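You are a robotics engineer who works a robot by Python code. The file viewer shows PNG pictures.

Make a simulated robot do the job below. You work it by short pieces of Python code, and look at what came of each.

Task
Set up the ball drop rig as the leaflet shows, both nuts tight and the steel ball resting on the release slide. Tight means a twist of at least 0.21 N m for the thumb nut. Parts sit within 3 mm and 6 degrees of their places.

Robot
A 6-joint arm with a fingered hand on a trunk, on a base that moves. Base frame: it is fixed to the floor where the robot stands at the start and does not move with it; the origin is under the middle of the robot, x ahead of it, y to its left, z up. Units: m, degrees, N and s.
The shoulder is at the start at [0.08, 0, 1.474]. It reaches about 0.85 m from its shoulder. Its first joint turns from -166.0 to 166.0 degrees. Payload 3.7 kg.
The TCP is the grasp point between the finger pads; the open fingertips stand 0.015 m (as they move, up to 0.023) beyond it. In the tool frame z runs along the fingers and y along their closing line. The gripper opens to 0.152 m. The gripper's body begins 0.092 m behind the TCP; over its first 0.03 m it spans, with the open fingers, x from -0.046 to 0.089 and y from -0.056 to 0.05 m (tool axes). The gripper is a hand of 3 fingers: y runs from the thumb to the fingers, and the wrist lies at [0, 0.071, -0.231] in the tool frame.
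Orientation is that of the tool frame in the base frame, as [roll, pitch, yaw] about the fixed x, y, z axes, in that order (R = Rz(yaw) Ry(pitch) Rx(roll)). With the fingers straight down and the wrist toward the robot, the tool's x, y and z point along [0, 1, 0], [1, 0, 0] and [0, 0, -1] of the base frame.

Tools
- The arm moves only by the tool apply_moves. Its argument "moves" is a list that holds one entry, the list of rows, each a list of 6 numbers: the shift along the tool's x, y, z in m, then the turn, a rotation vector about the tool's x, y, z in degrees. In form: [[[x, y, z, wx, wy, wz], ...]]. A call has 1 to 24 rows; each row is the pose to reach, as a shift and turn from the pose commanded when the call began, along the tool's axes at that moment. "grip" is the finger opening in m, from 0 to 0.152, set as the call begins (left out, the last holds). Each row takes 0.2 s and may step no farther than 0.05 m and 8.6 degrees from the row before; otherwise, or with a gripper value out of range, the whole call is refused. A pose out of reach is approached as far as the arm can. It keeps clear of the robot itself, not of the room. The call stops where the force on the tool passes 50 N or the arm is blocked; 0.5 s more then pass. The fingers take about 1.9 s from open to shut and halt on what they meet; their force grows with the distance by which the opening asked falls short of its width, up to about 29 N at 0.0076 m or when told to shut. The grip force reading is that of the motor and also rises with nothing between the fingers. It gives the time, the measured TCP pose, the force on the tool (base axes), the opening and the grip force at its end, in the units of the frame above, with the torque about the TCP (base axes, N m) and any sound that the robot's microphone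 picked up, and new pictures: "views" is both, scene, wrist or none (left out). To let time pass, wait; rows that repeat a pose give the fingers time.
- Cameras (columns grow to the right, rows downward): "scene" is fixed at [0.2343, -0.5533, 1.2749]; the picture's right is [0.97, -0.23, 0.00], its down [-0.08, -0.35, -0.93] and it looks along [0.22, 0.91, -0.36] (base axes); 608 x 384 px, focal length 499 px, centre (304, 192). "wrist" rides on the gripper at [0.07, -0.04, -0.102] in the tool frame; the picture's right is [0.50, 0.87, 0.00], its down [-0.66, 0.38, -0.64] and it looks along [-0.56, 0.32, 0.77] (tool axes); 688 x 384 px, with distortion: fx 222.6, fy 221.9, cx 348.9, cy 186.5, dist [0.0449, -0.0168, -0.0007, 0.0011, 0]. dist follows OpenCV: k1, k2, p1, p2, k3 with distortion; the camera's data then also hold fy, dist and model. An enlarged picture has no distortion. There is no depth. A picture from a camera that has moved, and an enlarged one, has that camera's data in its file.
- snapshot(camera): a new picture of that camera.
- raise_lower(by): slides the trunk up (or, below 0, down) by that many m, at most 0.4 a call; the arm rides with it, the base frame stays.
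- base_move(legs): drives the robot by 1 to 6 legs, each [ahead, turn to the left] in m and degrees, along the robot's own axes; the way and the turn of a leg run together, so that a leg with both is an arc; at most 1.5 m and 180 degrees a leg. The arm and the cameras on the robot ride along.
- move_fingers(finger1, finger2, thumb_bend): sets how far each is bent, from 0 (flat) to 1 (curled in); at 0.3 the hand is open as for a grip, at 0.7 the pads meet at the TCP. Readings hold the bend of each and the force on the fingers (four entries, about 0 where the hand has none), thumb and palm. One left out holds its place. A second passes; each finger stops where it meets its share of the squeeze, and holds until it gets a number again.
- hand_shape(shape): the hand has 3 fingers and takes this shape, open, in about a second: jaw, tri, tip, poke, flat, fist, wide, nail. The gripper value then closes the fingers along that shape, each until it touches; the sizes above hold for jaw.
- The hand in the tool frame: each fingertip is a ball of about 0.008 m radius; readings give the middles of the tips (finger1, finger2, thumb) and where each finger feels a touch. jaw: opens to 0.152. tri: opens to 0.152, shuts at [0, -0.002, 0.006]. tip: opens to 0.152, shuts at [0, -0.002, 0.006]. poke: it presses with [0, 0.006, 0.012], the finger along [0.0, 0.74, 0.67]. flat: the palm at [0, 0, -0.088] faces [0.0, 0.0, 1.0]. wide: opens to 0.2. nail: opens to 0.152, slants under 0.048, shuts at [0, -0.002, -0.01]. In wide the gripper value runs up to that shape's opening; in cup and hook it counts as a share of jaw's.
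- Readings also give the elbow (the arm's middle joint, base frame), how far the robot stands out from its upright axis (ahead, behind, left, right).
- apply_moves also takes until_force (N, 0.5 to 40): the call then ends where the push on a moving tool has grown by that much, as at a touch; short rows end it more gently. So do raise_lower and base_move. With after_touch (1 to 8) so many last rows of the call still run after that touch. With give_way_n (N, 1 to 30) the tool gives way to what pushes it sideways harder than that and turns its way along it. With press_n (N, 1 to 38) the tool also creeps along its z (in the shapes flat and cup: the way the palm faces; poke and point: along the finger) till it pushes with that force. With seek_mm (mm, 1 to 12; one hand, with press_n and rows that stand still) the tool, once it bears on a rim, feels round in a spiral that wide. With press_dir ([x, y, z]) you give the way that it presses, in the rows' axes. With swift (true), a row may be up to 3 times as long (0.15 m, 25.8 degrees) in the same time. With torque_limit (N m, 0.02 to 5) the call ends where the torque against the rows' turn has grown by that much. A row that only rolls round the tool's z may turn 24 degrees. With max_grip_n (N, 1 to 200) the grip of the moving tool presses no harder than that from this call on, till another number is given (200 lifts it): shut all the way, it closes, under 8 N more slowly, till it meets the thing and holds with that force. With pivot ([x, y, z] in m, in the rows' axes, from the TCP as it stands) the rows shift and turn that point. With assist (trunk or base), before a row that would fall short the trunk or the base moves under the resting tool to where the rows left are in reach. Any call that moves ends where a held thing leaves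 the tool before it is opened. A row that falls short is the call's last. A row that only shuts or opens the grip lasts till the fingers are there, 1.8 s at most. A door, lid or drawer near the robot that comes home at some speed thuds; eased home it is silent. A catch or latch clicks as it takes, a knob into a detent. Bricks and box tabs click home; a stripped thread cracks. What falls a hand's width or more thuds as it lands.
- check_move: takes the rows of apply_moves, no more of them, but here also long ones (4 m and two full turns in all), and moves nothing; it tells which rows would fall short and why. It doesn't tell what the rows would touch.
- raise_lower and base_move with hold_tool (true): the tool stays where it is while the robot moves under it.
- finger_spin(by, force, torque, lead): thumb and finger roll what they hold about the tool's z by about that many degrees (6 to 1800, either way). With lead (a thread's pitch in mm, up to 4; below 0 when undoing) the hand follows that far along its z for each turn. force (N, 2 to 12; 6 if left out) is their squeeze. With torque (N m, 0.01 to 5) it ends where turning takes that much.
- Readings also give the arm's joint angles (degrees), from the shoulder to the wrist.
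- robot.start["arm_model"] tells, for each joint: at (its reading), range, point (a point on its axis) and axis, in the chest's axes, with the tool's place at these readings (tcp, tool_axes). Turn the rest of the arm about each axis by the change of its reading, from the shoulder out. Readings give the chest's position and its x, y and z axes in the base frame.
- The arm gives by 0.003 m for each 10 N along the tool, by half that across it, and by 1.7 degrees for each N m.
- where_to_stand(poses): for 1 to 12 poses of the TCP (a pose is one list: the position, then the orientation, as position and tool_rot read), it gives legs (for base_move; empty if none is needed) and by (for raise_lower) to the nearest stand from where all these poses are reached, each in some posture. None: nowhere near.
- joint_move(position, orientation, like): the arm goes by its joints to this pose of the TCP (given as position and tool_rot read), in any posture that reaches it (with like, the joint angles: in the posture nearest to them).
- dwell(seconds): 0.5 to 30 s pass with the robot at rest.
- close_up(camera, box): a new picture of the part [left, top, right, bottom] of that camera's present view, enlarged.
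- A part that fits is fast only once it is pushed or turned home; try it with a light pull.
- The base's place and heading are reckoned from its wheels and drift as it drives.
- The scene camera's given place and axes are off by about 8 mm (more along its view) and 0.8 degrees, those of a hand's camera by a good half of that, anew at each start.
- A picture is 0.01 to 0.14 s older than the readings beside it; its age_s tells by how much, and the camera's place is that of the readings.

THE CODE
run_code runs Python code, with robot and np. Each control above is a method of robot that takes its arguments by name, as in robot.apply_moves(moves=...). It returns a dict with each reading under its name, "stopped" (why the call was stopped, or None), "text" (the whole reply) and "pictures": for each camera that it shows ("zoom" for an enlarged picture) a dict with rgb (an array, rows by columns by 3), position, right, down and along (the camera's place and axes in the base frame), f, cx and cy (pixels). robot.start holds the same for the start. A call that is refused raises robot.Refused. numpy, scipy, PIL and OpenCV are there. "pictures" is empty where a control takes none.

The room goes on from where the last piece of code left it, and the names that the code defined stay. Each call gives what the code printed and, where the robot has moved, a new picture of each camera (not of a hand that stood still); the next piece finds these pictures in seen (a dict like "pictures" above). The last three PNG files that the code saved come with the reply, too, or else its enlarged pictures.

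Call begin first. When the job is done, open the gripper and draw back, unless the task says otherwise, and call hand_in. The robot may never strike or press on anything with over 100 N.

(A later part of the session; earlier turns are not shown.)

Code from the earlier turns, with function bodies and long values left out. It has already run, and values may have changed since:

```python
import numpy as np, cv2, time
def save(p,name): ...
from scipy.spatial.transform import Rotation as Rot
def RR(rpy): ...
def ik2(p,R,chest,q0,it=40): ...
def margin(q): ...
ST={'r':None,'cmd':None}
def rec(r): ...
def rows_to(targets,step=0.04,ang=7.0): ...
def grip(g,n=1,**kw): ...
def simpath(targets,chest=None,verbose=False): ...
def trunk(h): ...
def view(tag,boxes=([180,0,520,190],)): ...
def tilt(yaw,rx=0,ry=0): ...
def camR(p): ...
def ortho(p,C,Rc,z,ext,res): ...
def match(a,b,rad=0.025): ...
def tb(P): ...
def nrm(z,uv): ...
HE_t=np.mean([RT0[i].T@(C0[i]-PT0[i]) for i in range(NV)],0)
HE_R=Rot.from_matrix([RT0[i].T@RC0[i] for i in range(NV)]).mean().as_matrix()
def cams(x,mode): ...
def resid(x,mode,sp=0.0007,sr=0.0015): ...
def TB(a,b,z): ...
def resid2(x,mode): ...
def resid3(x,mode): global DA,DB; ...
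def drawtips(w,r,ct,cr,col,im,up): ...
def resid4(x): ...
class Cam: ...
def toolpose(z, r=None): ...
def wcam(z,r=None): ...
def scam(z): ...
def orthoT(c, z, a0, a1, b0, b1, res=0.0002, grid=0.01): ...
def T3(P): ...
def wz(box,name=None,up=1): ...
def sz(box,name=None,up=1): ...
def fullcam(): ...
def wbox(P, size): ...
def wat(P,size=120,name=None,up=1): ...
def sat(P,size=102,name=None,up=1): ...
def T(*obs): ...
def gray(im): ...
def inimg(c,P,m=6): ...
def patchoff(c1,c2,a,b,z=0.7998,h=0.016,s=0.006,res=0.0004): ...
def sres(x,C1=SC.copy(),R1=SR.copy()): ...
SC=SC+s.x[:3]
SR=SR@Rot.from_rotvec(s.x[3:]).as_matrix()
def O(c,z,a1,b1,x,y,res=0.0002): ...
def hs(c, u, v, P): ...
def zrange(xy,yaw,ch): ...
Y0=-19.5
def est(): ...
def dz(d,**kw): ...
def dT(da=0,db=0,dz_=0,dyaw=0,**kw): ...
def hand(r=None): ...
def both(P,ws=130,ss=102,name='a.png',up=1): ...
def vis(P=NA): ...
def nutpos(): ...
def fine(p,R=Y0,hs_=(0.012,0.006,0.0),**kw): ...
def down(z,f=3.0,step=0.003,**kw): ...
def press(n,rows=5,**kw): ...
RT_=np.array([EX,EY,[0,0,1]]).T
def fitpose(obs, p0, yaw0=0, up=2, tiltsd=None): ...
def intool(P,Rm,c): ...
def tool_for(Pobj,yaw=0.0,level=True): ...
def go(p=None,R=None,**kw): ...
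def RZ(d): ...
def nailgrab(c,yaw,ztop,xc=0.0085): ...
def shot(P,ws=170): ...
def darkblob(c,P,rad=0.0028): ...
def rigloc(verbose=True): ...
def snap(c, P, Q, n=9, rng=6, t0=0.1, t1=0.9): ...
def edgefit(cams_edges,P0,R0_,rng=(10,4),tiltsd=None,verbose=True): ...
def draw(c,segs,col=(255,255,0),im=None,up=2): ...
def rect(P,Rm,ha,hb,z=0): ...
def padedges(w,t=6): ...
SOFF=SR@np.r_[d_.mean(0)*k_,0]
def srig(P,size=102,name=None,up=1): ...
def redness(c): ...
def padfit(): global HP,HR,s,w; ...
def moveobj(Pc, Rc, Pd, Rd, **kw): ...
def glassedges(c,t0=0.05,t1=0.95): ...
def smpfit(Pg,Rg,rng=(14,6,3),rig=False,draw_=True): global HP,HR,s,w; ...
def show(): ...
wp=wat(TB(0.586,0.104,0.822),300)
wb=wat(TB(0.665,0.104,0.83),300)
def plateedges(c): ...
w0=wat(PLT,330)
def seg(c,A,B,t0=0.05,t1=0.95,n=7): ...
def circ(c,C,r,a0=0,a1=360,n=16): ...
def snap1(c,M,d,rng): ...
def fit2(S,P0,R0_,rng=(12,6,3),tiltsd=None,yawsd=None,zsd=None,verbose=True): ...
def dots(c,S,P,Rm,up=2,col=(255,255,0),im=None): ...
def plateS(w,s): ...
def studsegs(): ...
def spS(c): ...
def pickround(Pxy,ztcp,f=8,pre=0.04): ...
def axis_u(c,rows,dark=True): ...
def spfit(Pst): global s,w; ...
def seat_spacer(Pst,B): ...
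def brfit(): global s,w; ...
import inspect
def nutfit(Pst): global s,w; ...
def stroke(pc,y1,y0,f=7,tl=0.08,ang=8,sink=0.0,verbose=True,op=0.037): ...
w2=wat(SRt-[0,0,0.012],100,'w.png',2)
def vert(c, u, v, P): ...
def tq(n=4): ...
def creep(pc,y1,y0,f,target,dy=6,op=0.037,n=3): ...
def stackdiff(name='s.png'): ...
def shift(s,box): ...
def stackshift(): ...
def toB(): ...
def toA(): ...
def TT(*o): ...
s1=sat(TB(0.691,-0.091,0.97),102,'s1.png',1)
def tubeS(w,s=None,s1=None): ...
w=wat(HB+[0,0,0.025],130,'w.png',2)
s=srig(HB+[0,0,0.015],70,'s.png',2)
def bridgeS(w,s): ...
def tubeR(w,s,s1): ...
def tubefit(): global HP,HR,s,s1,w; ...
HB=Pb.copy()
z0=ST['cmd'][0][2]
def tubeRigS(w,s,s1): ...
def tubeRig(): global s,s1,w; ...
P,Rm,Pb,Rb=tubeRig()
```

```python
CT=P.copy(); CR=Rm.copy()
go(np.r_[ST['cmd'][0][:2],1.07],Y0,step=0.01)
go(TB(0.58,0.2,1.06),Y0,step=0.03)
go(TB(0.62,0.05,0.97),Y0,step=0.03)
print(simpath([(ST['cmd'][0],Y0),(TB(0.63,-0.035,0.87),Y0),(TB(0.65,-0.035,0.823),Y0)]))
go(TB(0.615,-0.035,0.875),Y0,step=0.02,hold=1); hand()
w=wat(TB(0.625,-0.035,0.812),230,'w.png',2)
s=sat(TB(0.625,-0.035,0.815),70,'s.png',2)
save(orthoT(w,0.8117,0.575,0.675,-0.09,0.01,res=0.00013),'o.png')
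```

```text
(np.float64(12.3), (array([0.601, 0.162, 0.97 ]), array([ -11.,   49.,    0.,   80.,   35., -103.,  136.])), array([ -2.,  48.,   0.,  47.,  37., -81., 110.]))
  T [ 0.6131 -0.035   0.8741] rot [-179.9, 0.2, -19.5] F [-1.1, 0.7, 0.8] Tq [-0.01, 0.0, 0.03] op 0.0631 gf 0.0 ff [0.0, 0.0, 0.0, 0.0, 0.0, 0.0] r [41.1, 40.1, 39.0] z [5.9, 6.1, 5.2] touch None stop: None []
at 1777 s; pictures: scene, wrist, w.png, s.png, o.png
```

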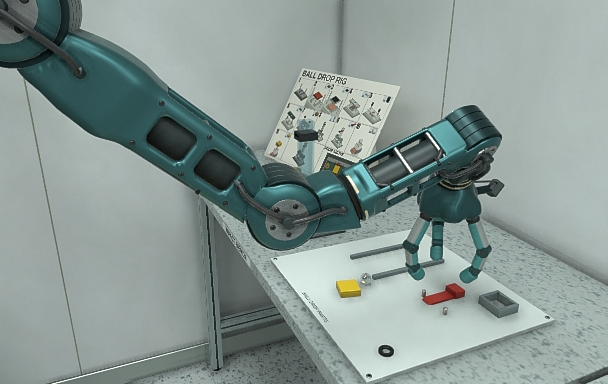

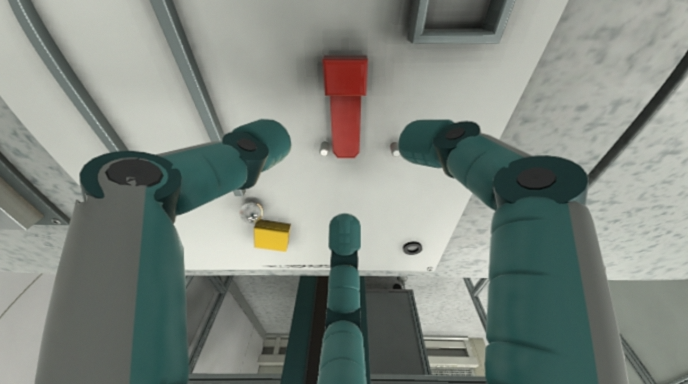

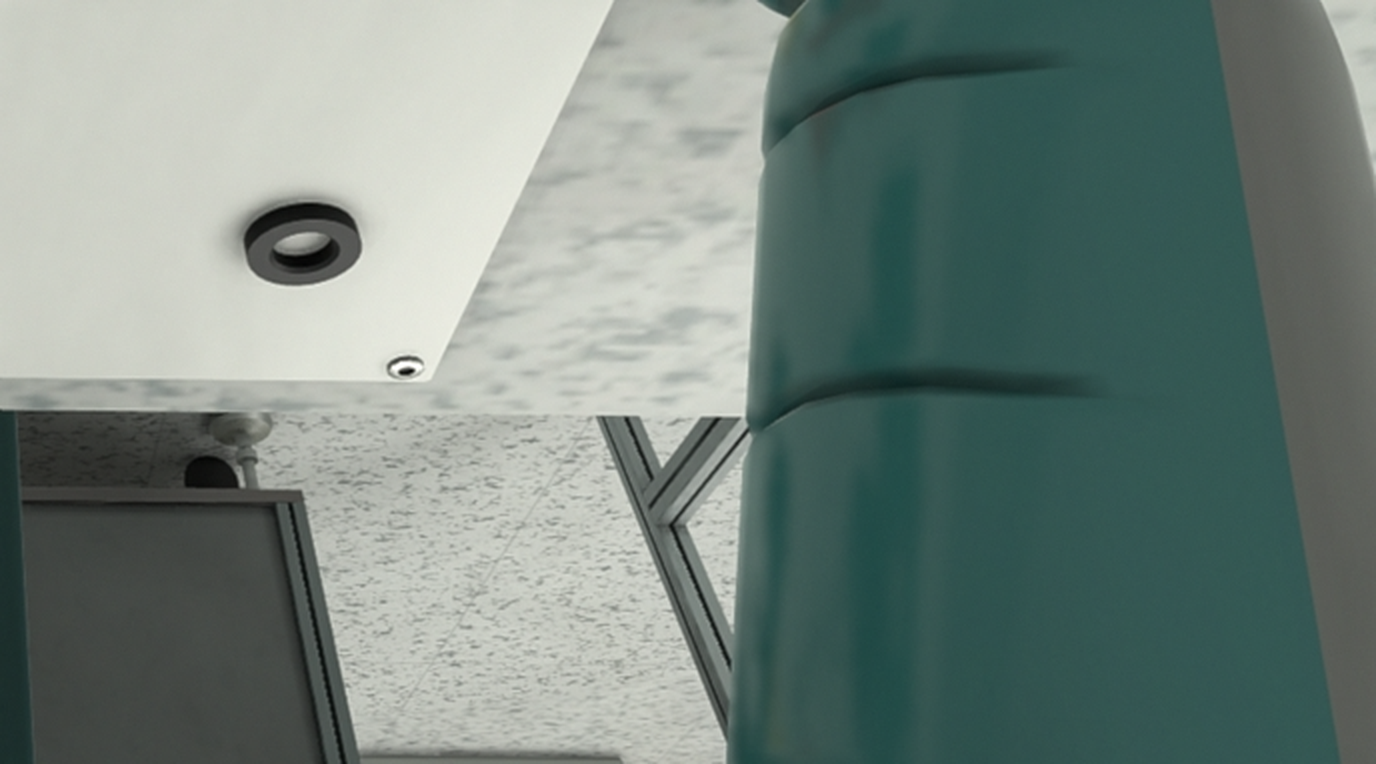

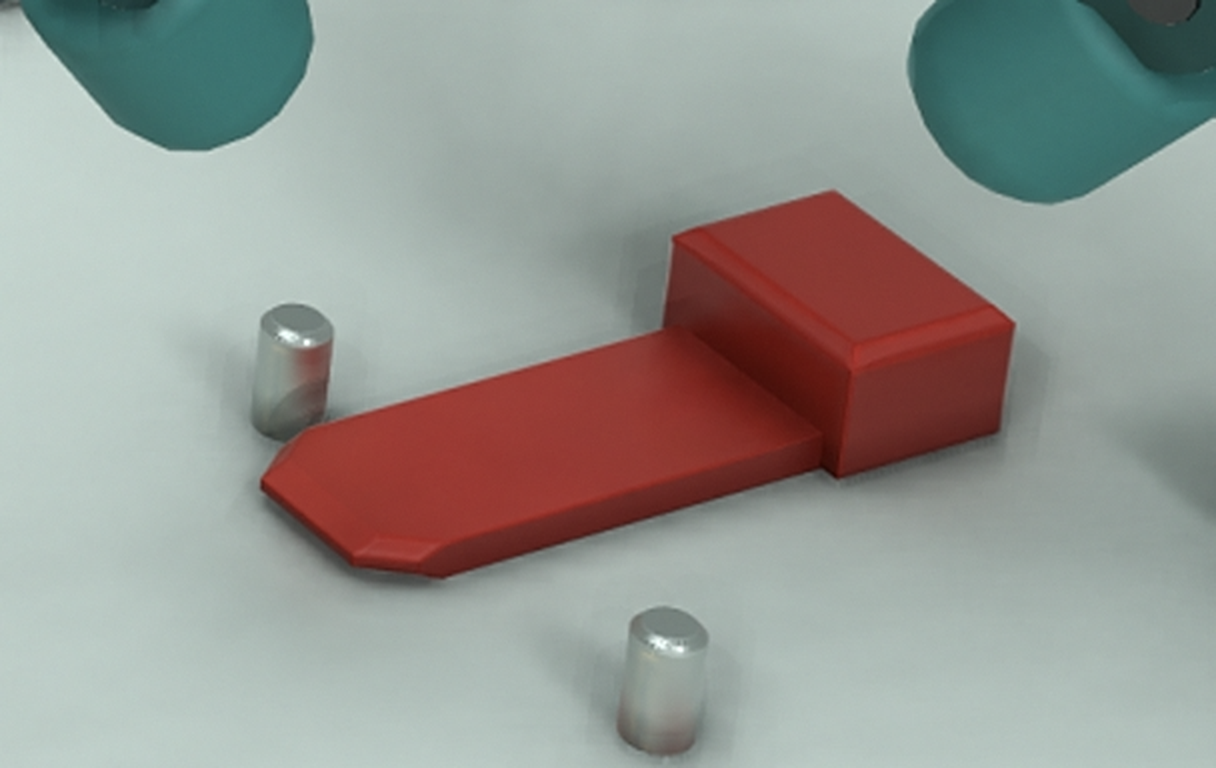

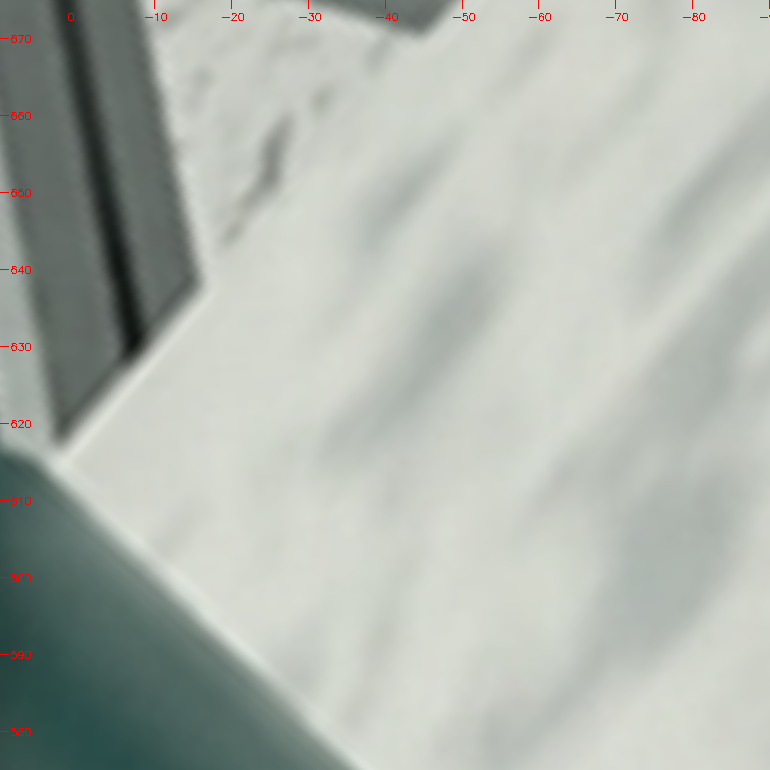

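```python
TUBE_P=CT.copy(); TUBE_R=CR.copy()
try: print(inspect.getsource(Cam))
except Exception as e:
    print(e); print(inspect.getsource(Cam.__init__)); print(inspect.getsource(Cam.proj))
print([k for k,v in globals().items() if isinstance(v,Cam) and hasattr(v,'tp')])
print(w2.tR.T@(w2.C-w2.tp), w2.tR.T@w2.R, HE_t, HE_R)
```

```text
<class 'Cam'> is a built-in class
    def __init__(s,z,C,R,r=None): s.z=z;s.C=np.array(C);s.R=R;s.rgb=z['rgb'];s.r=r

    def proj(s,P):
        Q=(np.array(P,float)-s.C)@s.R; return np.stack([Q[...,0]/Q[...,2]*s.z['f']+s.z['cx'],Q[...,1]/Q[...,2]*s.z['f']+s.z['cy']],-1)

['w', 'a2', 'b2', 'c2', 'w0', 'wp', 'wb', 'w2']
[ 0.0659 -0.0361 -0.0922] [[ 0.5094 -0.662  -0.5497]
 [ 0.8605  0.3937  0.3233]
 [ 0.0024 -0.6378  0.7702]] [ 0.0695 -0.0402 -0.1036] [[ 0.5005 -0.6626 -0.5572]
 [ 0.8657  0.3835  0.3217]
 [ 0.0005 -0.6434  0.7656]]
at 1777 s; pictures: none, as the robot has not moved
```

```python
CT=w2.tR.T@(w2.C-w2.tp); CR=w2.tR.T@w2.R
CAL=dict(CT=CT.copy(),CR=CR.copy(),SC=SC.copy(),SR=SR.copy(),SOFF=SOFF.copy())
for c in (w0,wp,wb): print((c.tR.T@(c.C-c.tp)-CT).round(6),np.abs(c.tR.T@c.R-CR).max().round(6))
w=wat(TB(0.625,-0.035,0.812),230,'w.png',2)
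save(orthoT(w,0.8117,0.575,0.675,-0.09,0.01,res=0.00013),'o.png')
```

```text
[0. 0. 0.] 0.0
[ 0. -0. -0.] 0.0
[ 0. -0.  0.] 0.0
at 1777 s; pictures: w.png, o.png
```

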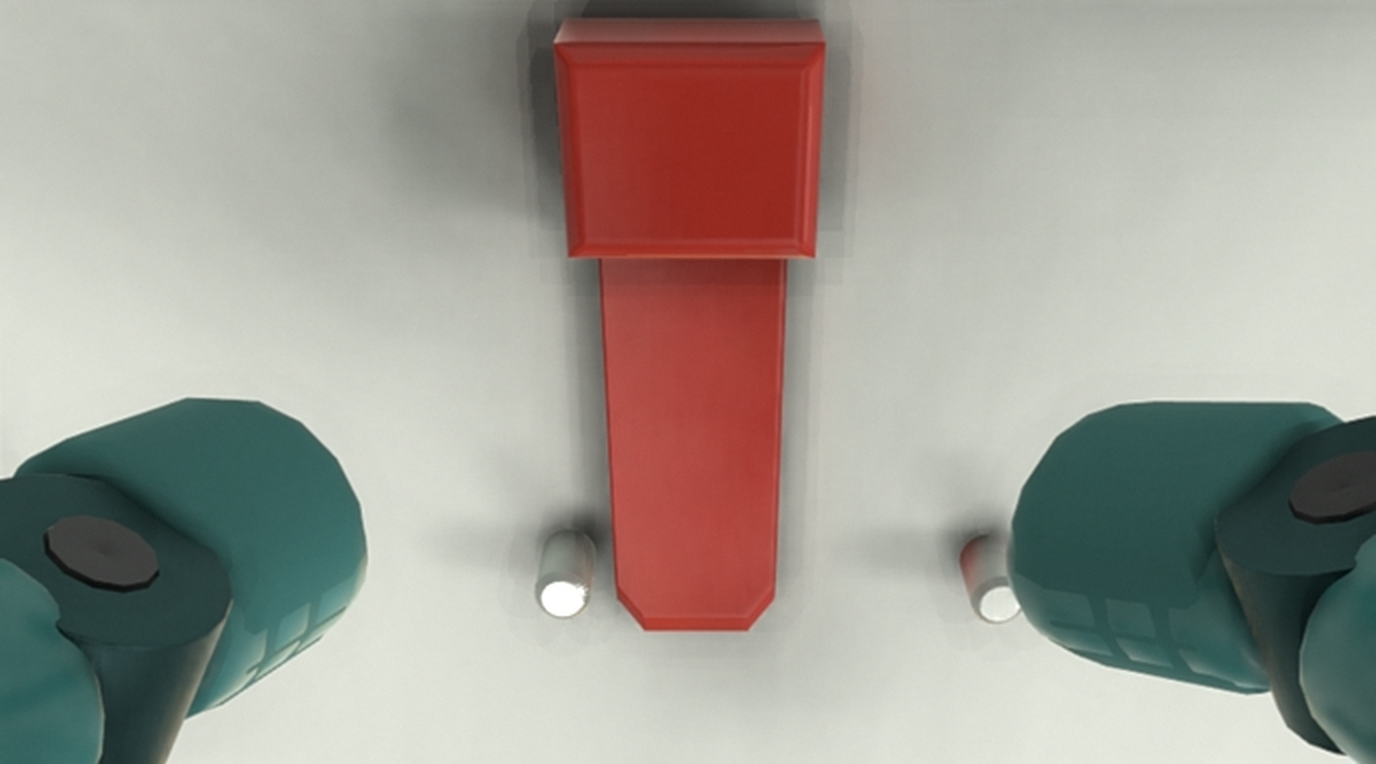

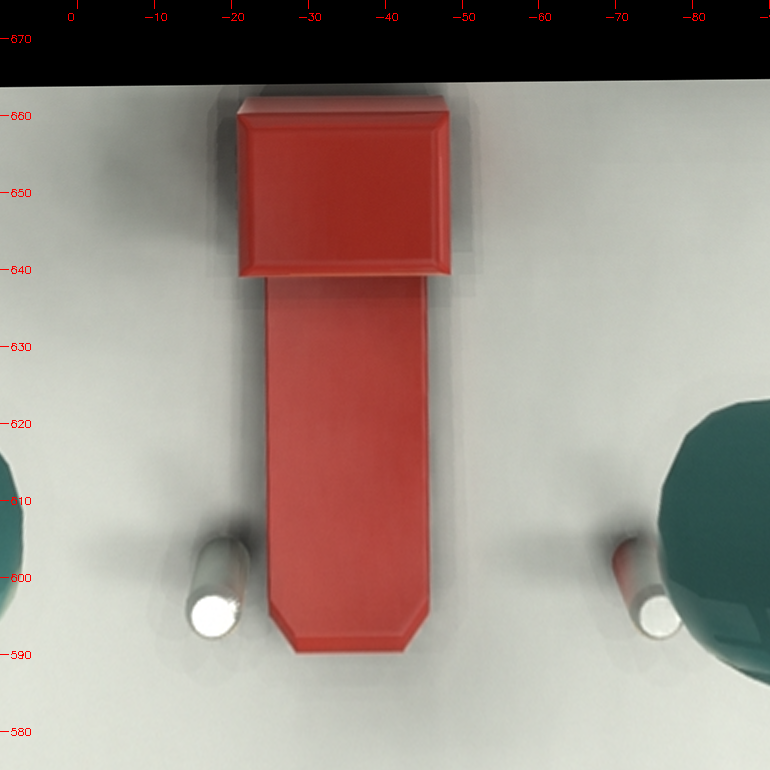

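```python
def yawrange(P,ch,mmin=3):
    q0=None
    q=np.array(ST['r']['joint angles'],float)
    # walk to the place at Y0 first
    for p,R in rows_to([(np.array(P),RR([180,0,Y0]))],0.03,6): q,e=ik2(p,R,[0,0,ch],q)
    if e>1e-3: return None
    out=[]
    for sg in(-1,1):
        qq=q.copy(); y=Y0; last=None
        while abs(y)<200:
            qq,e=ik2(np.array(P),RR([180,0,y]),[0,0,ch],qq)
            if e>1e-3 or margin(qq)<mmin or qq[3]<12: break
            last=y; y+=sg*3
        out.append(None if last is None else round(last-10.5))
    return out
for nm,P_ in dict(P1=TB(0.652,-0.035,0.825),P1h=TB(0.652,-0.035,0.85),P2=TB(0.54,-0.05,0.825),P2b=TB(0.50,-0.04,0.825),P3=TB(0.48,0.14,0.825),P4=TB(0.5,0.17,0.825)).items():
    print(nm,[(ch,yawrange(P_,ch)) for ch in (1.15,1.2,1.25,1.3,1.35,1.4)])
```

```text
P1 [(1.15, [-78, 15]), (1.2, [-81, 6]), (1.25, [-81, -6]), (1.3, [-81, -21]), (1.35, None), (1.4, None)]
P1h [(1.15, [-78, 9]), (1.2, [-78, 12]), (1.25, [-81, 3]), (1.3, [-81, -12]), (1.35, [-84, -30]), (1.4, None)]
P2 [(1.15, [None, None]), (1.2, [-81, -21]), (1.25, [-81, -9]), (1.3, [-84, 6]), (1.35, [-84, 36]), (1.4, [-87, 24])]
P2b [(1.15, [None, None]), (1.2, [-78, -30]), (1.25, [-81, -15]), (1.3, [-81, -3]), (1.35, [-84, 12]), (1.4, [-84, 189])]
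P3 [(1.15, [-51, -24]), (1.2, [-54, -3]), (1.25, [-57, 9]), (1.3, [-57, 24]), (1.35, [-60, 39]), (1.4, [-60, 120])]
P4 [(1.15, [-51, -12]), (1.2, [-51, 6]), (1.25, [-54, 18]), (1.3, [-54, 33]), (1.35, [-57, 60]), (1.4, [-57, 54])]
at 1777 s; pictures: none, as the robot has not moved
```

```python
trunk(1.28)
H1=TB(0.6520+0.0073,-0.0345+0.0017,0)
Y1=-81+10.5
print(simpath([(ST['cmd'][0],Y0),(np.r_[H1[:2],0.87],Y1),(np.r_[H1[:2],0.823],Y1)]))
grip(0.046,2)
go(np.r_[H1[:2],0.87],Y1,step=0.01,ang=6)
fine(np.r_[H1[:2],0.845],Y1); hand(); print(ST['r']['joint angles'])
w,s=both(TB(0.645,-0.0345,0.82),230,102)
save(orthoT(w,0.8201,0.61,0.69,-0.075,0.005,res=0.00015),'o.png')
for t in ST['r']['fingertips']: print(T3(w.tp+w.tR@np.array(t)).round(4))
```

```text
trunk [-0.0008, 0.0003, 1.2776] None moved [-0.0022 -0.0004 -0.0014]
(np.float64(4.3), (array([0.654, 0.088, 0.87 ]), array([ -7.,  42.,   0.,  68.,   8., -70., 168.])), array([ -7.,  41.,   0.,  60.,   9., -61., 166.]))
  fine off [ 0.6 -0.2  1. ] [-0.26 -0.17 -0.18]
  T [ 0.6587 -0.0327  0.8446] rot [179.7, 0.0, -70.7] F [0.1, 0.5, 0.4] Tq [-0.02, 0.01, 0.0] op 0.0471 gf 0.1 ff [0.0, 0.0, 0.0, 0.0, 0.0, 0.0] r [31.7, 31.9, 31.0] z [5.8, 5.7, 6.6] touch None stop: None []
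[-7.3, 41.0, 0.0, 63.7, 8.4, -65.9, 167.2]
[ 0.6473 -0.0619  0.8389]
[ 0.639  -0.0079  0.839 ]
[ 0.6899 -0.0279  0.8378]
at 1784 s; pictures: scene, wrist, a.png, o.png
```

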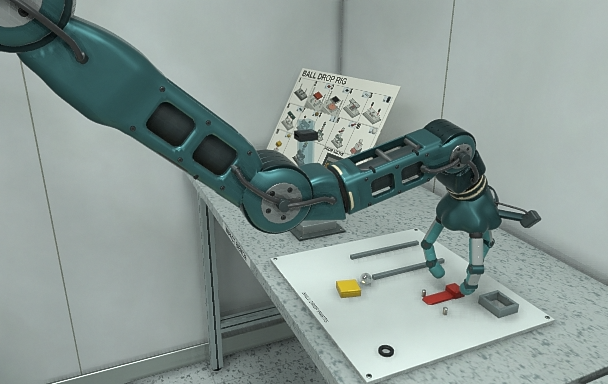

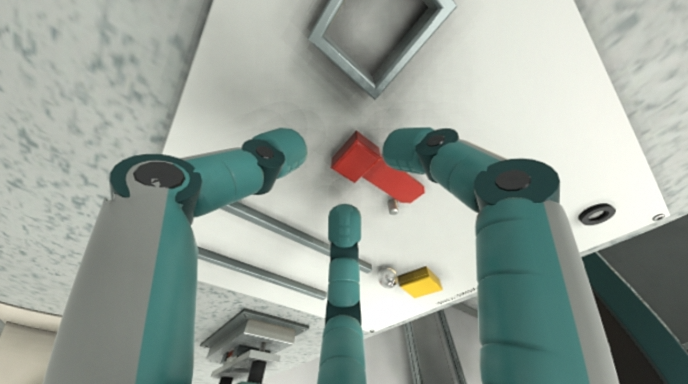

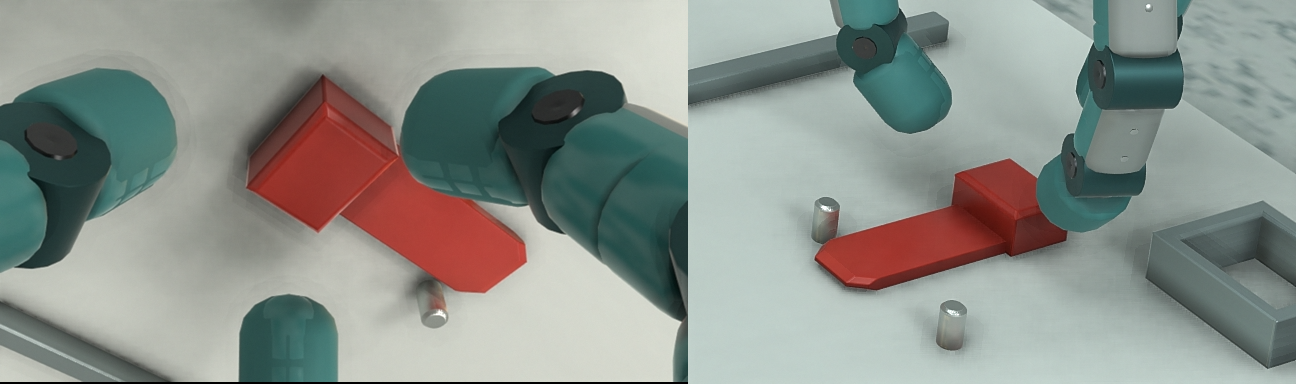

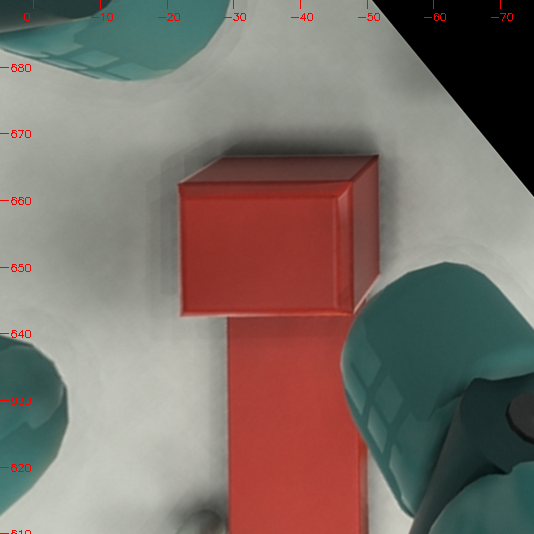

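```python
dT(0.0015,-0.0005,0)
r=down(0.8242,f=1.5,step=0.003); hand()
r=grip(0.0,3,max_grip_n=4); r=rec(robot.dwell(seconds=1.5)); hand()
r=grip(0.0,3,max_grip_n=7); r=rec(robot.dwell(seconds=0.5)); hand()
w,s=both(TB(0.645,-0.0345,0.82),230,102)
```

```text
T [ 0.6609 -0.0334  0.8247] rot [179.7, 0.1, -70.7] F [1.0, 0.6, -0.5] Tq [0.0, 0.01, 0.02] op 0.0471 gf 0.0 ff [0.0, 0.1, 0.1, 0.0, 0.0, 0.0] r [31.7, 31.9, 31.0] z [5.8, 5.7, 6.6] touch None stop: None []
  T [ 0.6606 -0.0331  0.8245] rot [179.7, 0.1, -70.7] F [0.04, -0.07, 0.1] Tq [0.01, 0.0, 0.0] op 0.0144 gf 4.3 ff [3.7, 3.4, 0.1, 0.1, 1.9, 0.0] r [22.3, 22.8, 6.1] z [5.3, 6.2, 5.0] touch [[0.0119, 0.0094, 0.0051], [-0.0139, 0.0115, 0.0066], [-0.0005, 0.0008, 0.0051]] stop: None []
  T [ 0.6607 -0.0332  0.8246] rot [179.7, 0.1, -70.7] F [0.16, -0.41, -0.35] Tq [0.01, 0.01, -0.02] op 0.0138 gf 6.9 ff [7.1, 6.3, 0.0, 0.1, 2.7, 0.0] r [21.3, 22.7, 5.7] z [6.7, 6.4, 5.5] touch [[0.0112, 0.0107, 0.0055], [-0.0141, 0.0109, 0.0059], [-0.0001, 0.0019, 0.005]] stop: None []
at 1791 s; pictures: scene, wrist, a.png
```

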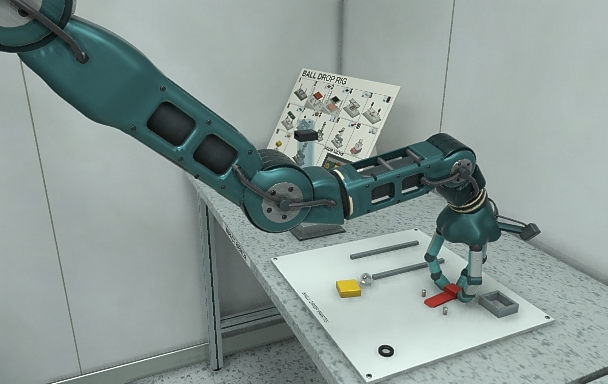

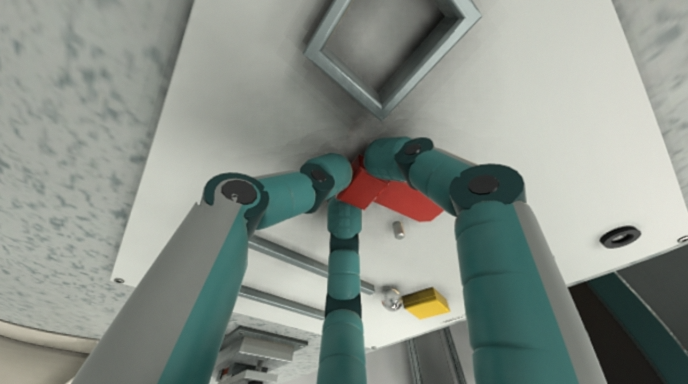

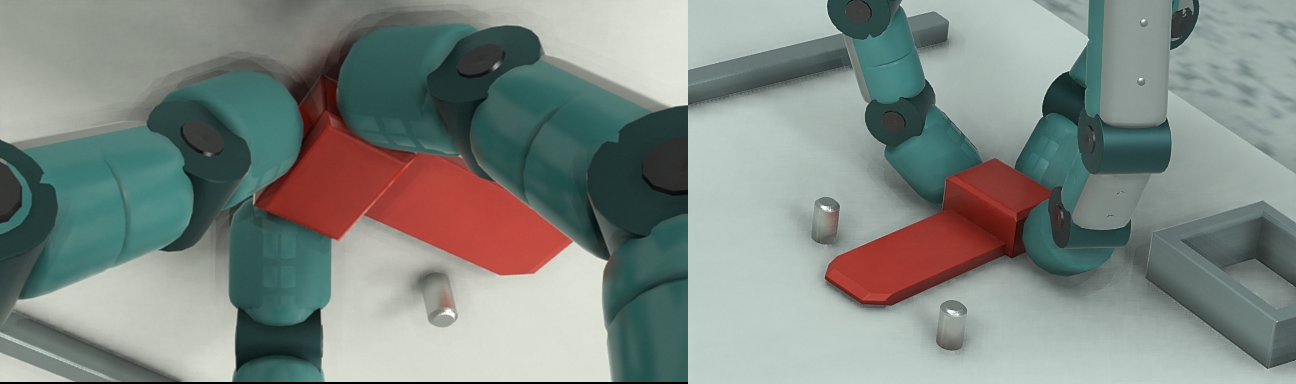

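```python
dz(0.008,step=0.004); hand()
dz(0.03,step=0.008,hold=2); hand()
w,s=both(TB(0.645,-0.0345,0.855),230,102)
P2b=TB(0.495,-0.04,0.862)
for ch in (1.40,1.42,1.44,1.46): print(ch,yawrange(P2b,ch),yawrange(P2b-[0,0,0.038],ch))
```

```text
T [ 0.6618 -0.0332  0.8319] rot [179.7, 0.1, -70.7] F [0.0, 0.3, -0.3] Tq [-0.02, 0.01, -0.02] op 0.0139 gf 6.8 ff [7.1, 6.6, 0.1, 0.0, 3.0, 0.1] r [21.3, 21.6, 5.7] z [6.7, 5.4, 5.5] touch [[0.0117, 0.0105, 0.0061], [-0.0135, 0.0107, 0.0067], [-0.0006, 0.0019, 0.0048]] stop: None []
  T [ 0.6597 -0.0334  0.8616] rot [179.7, 0.1, -70.7] F [-0.28, -0.1, -0.53] Tq [0.01, -0.03, 0.01] op 0.0132 gf 7.3 ff [6.9, 6.6, 0.1, 0.0, 2.7, 0.0] r [21.3, 21.6, 5.7] z [6.7, 5.4, 5.5] touch [[0.0136, 0.0107, 0.0062], [-0.0139, 0.0112, 0.0065], [-0.0002, 0.0027, 0.0054]] stop: None []
1.4 [-84, 18] [-84, 45]
1.42 [-84, 27] [-84, 72]
1.44 [-84, 51] [-84, 42]
1.46 [-84, 66] [None, None]
at 1793 s; pictures: scene, wrist, a.png
```

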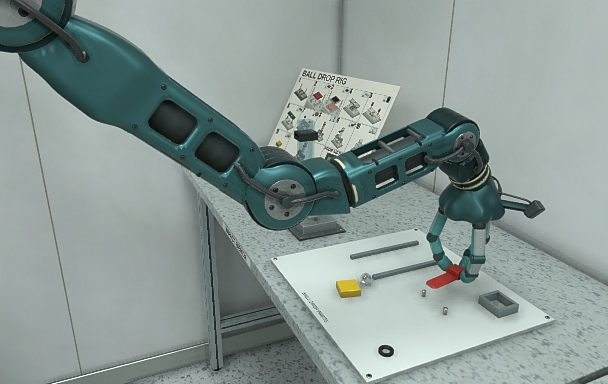

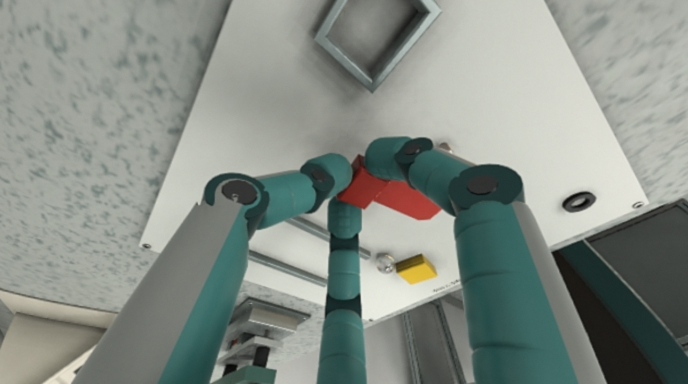

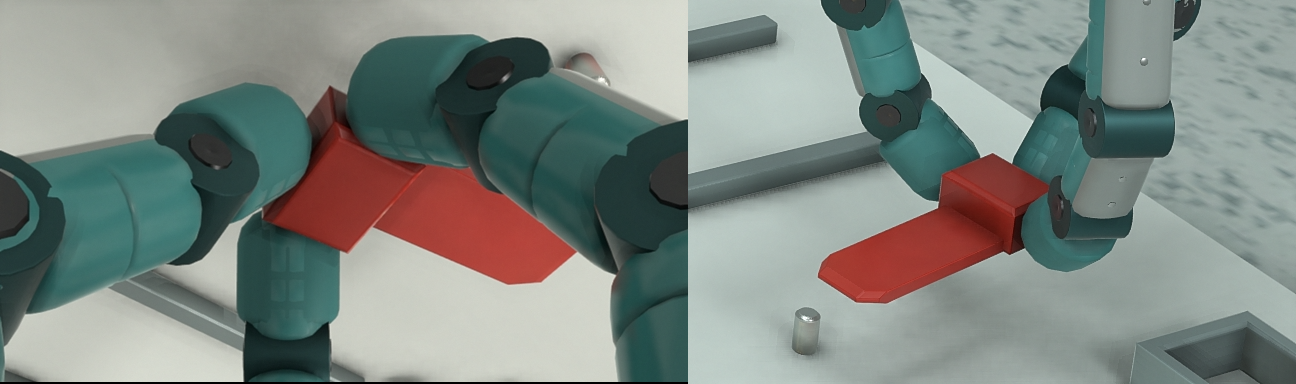

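```python
for ab in [(0.47,0.14),(0.48,0.14),(0.49,0.14),(0.48,0.17),(0.50,-0.04),(0.51,-0.04)]:
    for z in (0.824,0.84):
        print(ab,z,[(ch,yawrange(TB(ab[0],ab[1],z),ch,2)) for ch in (1.36,1.38,1.40,1.42)])
```

```text
(0.47, 0.14) 0.824 [(1.36, [-60, 45]), (1.38, [-60, 57]), (1.4, [-60, 189]), (1.42, [-60, 87])]
(0.47, 0.14) 0.84 [(1.36, [-60, 39]), (1.38, [-60, 48]), (1.4, [-60, 60]), (1.42, [-60, 189])]
(0.48, 0.14) 0.824 [(1.36, [-60, 48]), (1.38, [-60, 63]), (1.4, [-60, 105]), (1.42, [-60, 69])]
(0.48, 0.14) 0.84 [(1.36, [-60, 42]), (1.38, [-60, 51]), (1.4, [-60, 69]), (1.42, [-60, 90])]
(0.49, 0.14) 0.824 [(1.36, [-60, 51]), (1.38, [-60, 189]), (1.4, [-60, 78]), (1.42, [-63, 57])]
(0.49, 0.14) 0.84 [(1.36, [-60, 42]), (1.38, [-60, 54]), (1.4, [-60, 189]), (1.42, [-60, 72])]
(0.48, 0.17) 0.824 [(1.36, [-57, 57]), (1.38, [-57, 189]), (1.4, [-57, 78]), (1.42, [-57, 57])]
(0.48, 0.17) 0.84 [(1.36, [-57, 48]), (1.38, [-57, 60]), (1.4, [-57, 102]), (1.42, [-57, 72])]
(0.5, -0.04) 0.824 [(1.36, [-84, 21]), (1.38, [-84, 33]), (1.4, [-84, 189]), (1.42, [-87, 57])]
(0.5, -0.04) 0.84 [(1.36, [-84, 15]), (1.38, [-84, 21]), (1.4, [-84, 36]), (1.42, [-84, 189])]
(0.51, -0.04) 0.824 [(1.36, [-84, 24]), (1.38, [-84, 42]), (1.4, [-84, 69]), (1.42, [-84, 42])]
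(0.51, -0.04) 0.84 [(1.36, [-84, 18]), (1.38, [-84, 27]), (1.4, [-84, 51]), (1.42, [-84, 63])]
at 1793 s; pictures: none, as the robot has not moved
```

```python
go(TB(0.62,-0.0,0.868),Y0,step=0.012,ang=5)
go(TB(0.53,0.10,0.868),Y0,step=0.015)
trunk(1.405); hand()
P3=TB(0.476,0.15,0)
print(simpath([(ST['cmd'][0],Y0),(np.r_[P3[:2],0.862],10),(np.r_[P3[:2],0.855],45),(np.r_[P3[:2],0.838],50),(np.r_[P3[:2],0.835],80),(np.r_[P3[:2],0.823],80)]))
go(np.r_[P3[:2],0.862],10,step=0.012,ang=5)
go(np.r_[P3[:2],0.855],45,step=0.012,ang=5,hold=1); hand()
w,s=both(ST['cmd'][0]+TB(0.015,-0.02,-0.015),300,130)
```

```text
trunk [0.0, 0.0001, 1.407] None moved [-0.0009 -0.0001 -0.0004]
  T [0.5291 0.1001 0.8676] rot [-180.0, 0.2, -19.7] F [-0.7, 0.3, -0.8] Tq [0.02, -0.02, -0.01] op 0.0147 gf 6.8 ff [8.0, 7.8, 0.0, 0.0, 1.6, 0.0] r [21.3, 21.8, 5.1] z [6.7, 6.4, 2.8] touch [[0.0124, 0.0099, 0.0053], [-0.0144, 0.0113, 0.006], [0.0, 0.0023, 0.0049]] stop: None []
(np.float64(6.1), (array([0.441, 0.234, 0.835]), array([ -27.,   38.,    0.,   39.,   24., -109.,   39.])), array([ -27.,   40.,    0.,   32.,   24., -104.,   36.]))
  T [0.4759 0.1502 0.8558] rot [179.9, -0.1, 45.2] F [0.2, 0.2, -0.5] Tq [0.0, -0.01, 0.02] op 0.0147 gf 6.8 ff [8.5, 8.0, 0.0, 0.0, 1.6, 0.1] r [20.5, 21.8, 5.1] z [6.5, 6.4, 2.8] touch [[0.012, 0.0102, 0.0062], [-0.014, 0.0106, 0.0051], [0.0002, 0.0017, 0.0044]] stop: None []
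at 1805 s; pictures: scene, wrist, a.png
```

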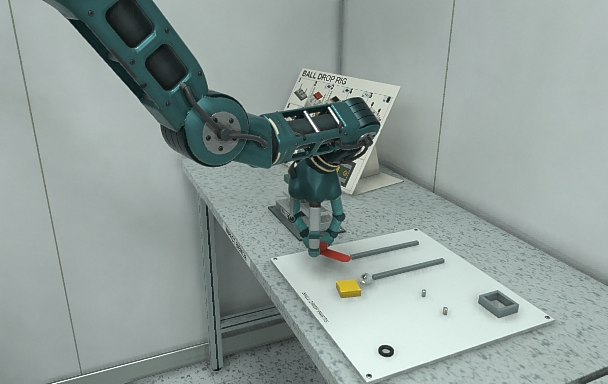

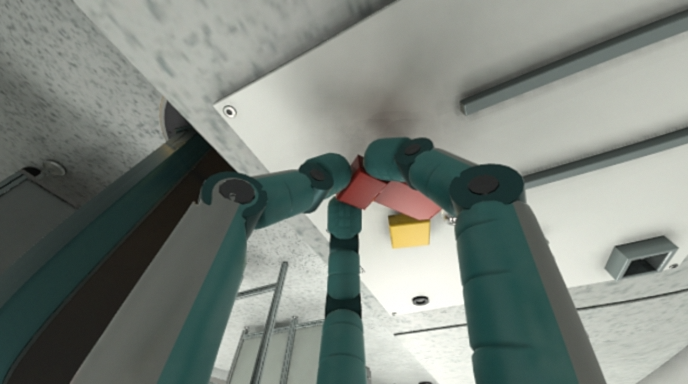

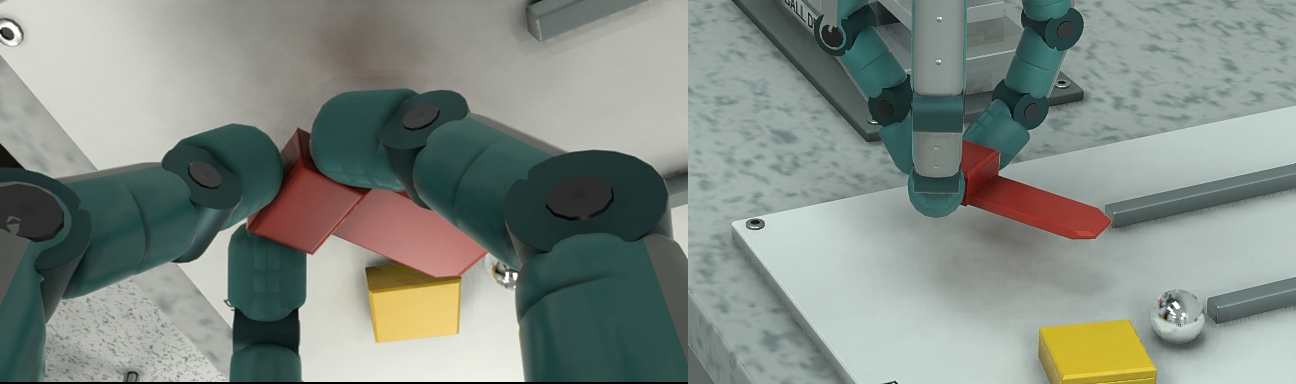

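```python
go(np.r_[P3[:2],0.840],52,step=0.005,ang=4)
go(np.r_[P3[:2],0.834],80,step=0.005,ang=4,hold=1); hand()
r=down(0.8235,f=1.5,step=0.0015); hand()
w,s=both(ST['cmd'][0]+TB(0.02,-0.01,-0.01),300,130)
```

```text
T [0.4758 0.1509 0.8353] rot [-179.8, 0.1, 80.5] F [-0.2, -1.1, -0.2] Tq [0.01, 0.0, 0.02] op 0.0151 gf 6.7 ff [8.4, 8.1, 0.1, 0.1, 1.5, 0.1] r [20.6, 21.8, 5.0] z [4.1, 6.4, 3.8] touch [[0.0131, 0.0106, 0.0055], [-0.0138, 0.0108, 0.0051], [0.0004, 0.0028, 0.006]] stop: None []
  T [0.477  0.1508 0.824 ] rot [-179.9, 0.1, 80.4] F [0.1, 0.3, -0.3] Tq [0.03, -0.01, 0.01] op 0.0144 gf 6.8 ff [8.3, 8.0, 0.0, 0.1, 1.4, 0.0] r [21.2, 21.8, 4.8] z [5.6, 6.4, 4.5] touch [[0.0115, 0.0108, 0.0063], [-0.0146, 0.0109, 0.0058], [0.0002, 0.002, 0.0056]] stop: None []
at 1810 s; pictures: scene, wrist, a.png
```

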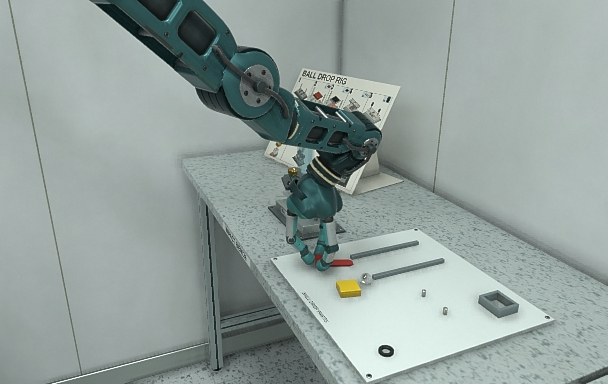

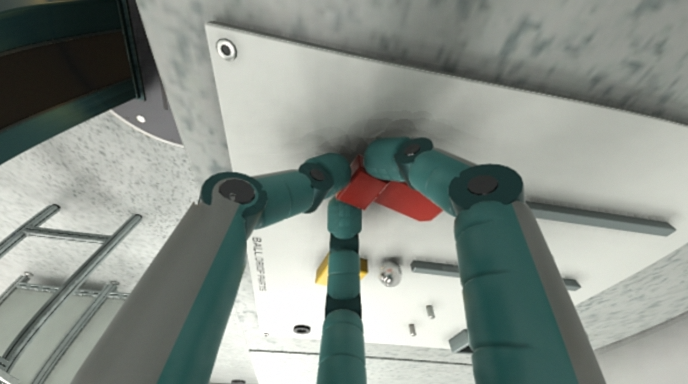

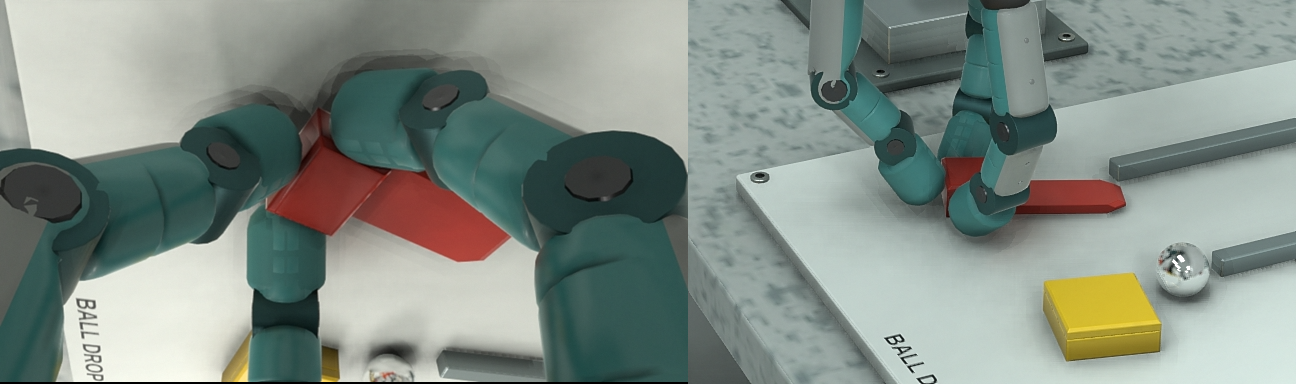

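```python
grip(0.046,3); hand()
go(np.r_[P3[:2],0.838],80,step=0.005)
go(np.r_[P3[:2],0.85],50,step=0.005,ang=5)
go(np.r_[P3[:2],0.86],-20+10.5-30,step=0.005,ang=7,hold=1); hand()
w=wat(TB(0.505,0.14,0.812),250,'w.png',1)
save(orthoT(w,0.8201,0.45,0.53,0.11,0.19,res=0.00012),'o.png')
s=sat(TB(0.505,0.14,0.812),70,'s.png',1)
```

```text
T [0.4774 0.1507 0.824 ] rot [-179.9, 0.1, 80.4] F [0.04, -0.31, -0.24] Tq [0.01, 0.03, 0.0] op 0.0466 gf 0.0 ff [0.1, 0.1, 0.0, 0.1, 0.0, 0.0] r [31.5, 32.0, 31.4] z [6.1, 6.2, 5.9] touch None stop: None []
  T [0.4761 0.1506 0.8615] rot [-179.8, -0.2, -39.3] F [-0.4, 0.7, -0.5] Tq [-0.02, -0.04, 0.01] op 0.0465 gf 0.1 ff [0.1, 0.0, 0.0, 0.0, 0.0, 0.1] r [31.5, 31.6, 31.4] z [6.1, 6.2, 5.9] touch None stop: None []
at 1818 s; pictures: scene, wrist, w.png, o.png, s.png
```

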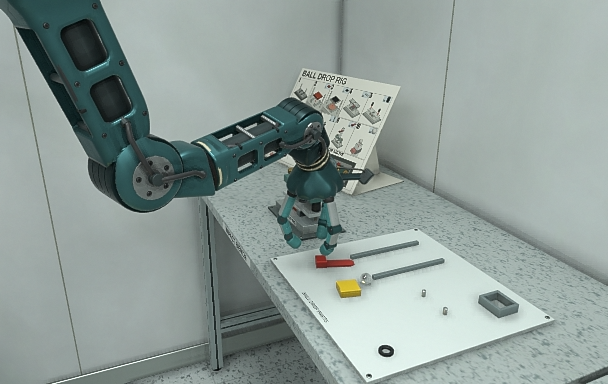

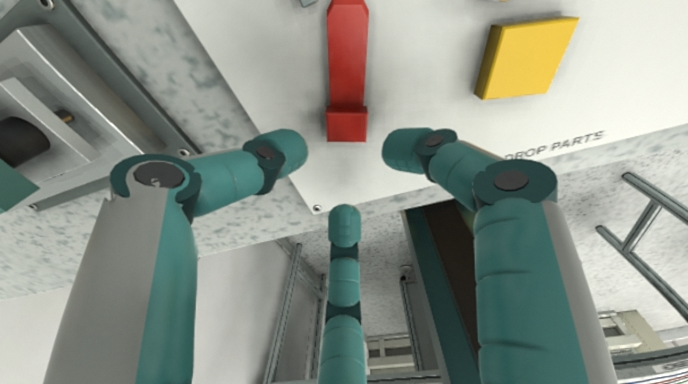

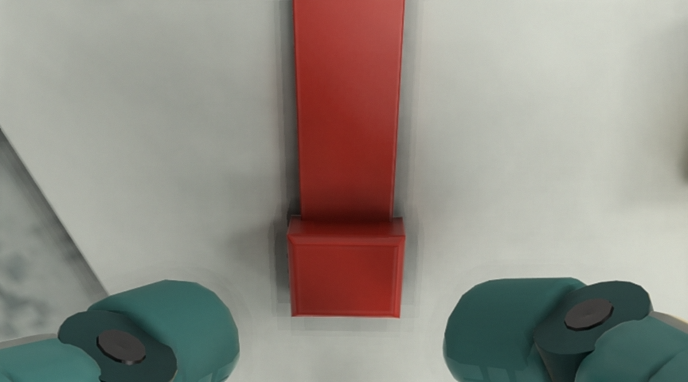

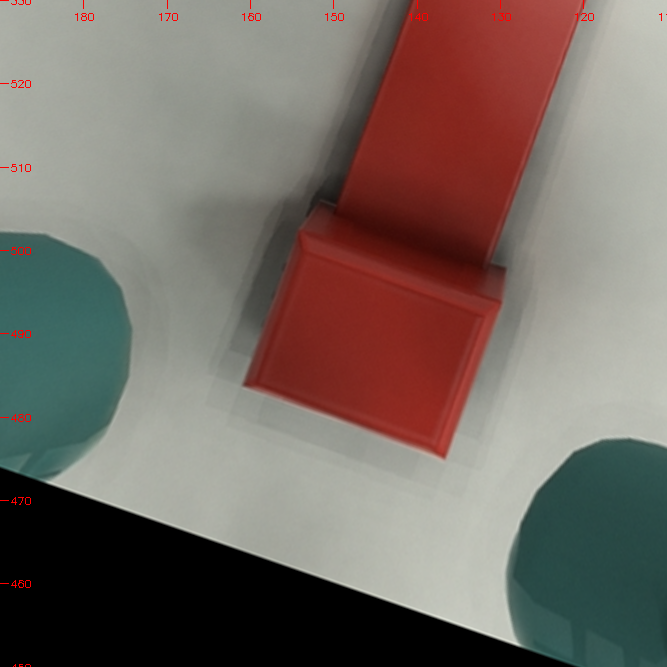

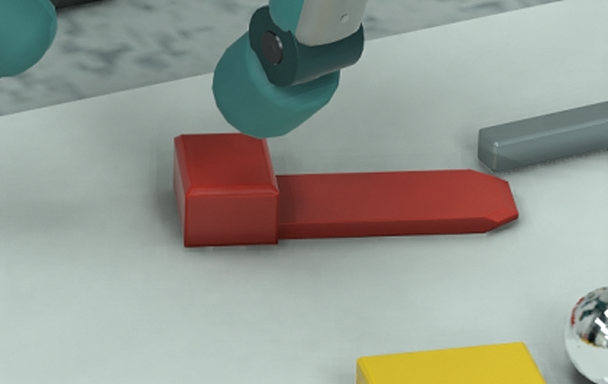

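```python
th=-19.8; u_=np.array([np.cos(np.radians(th)),np.sin(np.radians(th))])
hc=np.array([0.4887,0.1453])-0.0095*u_
Y2=th-30+10.5
print(simpath([(ST['cmd'][0],Y2),(TB(*hc,0.823),Y2)]))
fine(TB(*hc,0.842),Y2)
r=down(0.8242,f=1.5,step=0.003); hand()
r=grip(0.0,3,max_grip_n=4); r=rec(robot.dwell(seconds=1.5)); hand()
r=grip(0.0,3,max_grip_n=8); r=rec(robot.dwell(seconds=2)); hand()
w,s=both(TB(0.505,0.14,0.815),300,80)
```

```text
(np.float64(15.4), (array([0.441, 0.234, 0.86 ]), array([-30.,  11.,   0.,  89.,  15., -63., 157.])), array([-29.,  12.,   0.,  80.,  17., -55., 153.]))
  fine off [0.9 0.9 1.6] [-0.01 -0.18  0.05]
  T [0.4798 0.1474 0.8243] rot [-180.0, 0.3, -39.2] F [-0.4, -0.4, 0.5] Tq [-0.02, -0.01, 0.01] op 0.0465 gf 0.1 ff [0.3, 0.0, 0.0, 0.0, 0.0, 0.0] r [31.5, 31.6, 31.4] z [6.1, 6.2, 5.9] touch [[0.0285, 0.013, 0.016], None, None] stop: None []
  T [0.4797 0.1473 0.8243] rot [-180.0, 0.3, -39.2] F [-0.16, -0.04, 0.54] Tq [0.0, -0.02, 0.02] op 0.0216 gf 3.5 ff [2.4, 1.2, 0.0, 0.1, 2.7, 0.0] r [21.5, 6.2, 24.1] z [6.4, 4.6, 6.2] touch [[0.0162, 0.0057, 0.0057], [0.001, -0.0005, 0.0049], [0.0033, -0.018, 0.0058]] stop: None []
  T [0.4797 0.1473 0.824 ] rot [-180.0, 0.3, -39.2] F [-0.07, -0.07, -0.17] Tq [0.02, 0.02, 0.01] op 0.0228 gf 5.8 ff [5.5, 2.5, 0.0, 0.0, 5.2, 0.0] r [19.8, 5.3, 23.2] z [6.7, 4.9, 5.4] touch [[0.0149, 0.0051, 0.0063], [0.0009, -0.0009, 0.0047], [0.0027, -0.0181, 0.0059]] stop: None []
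at 1827 s; pictures: scene, wrist, a.png
```

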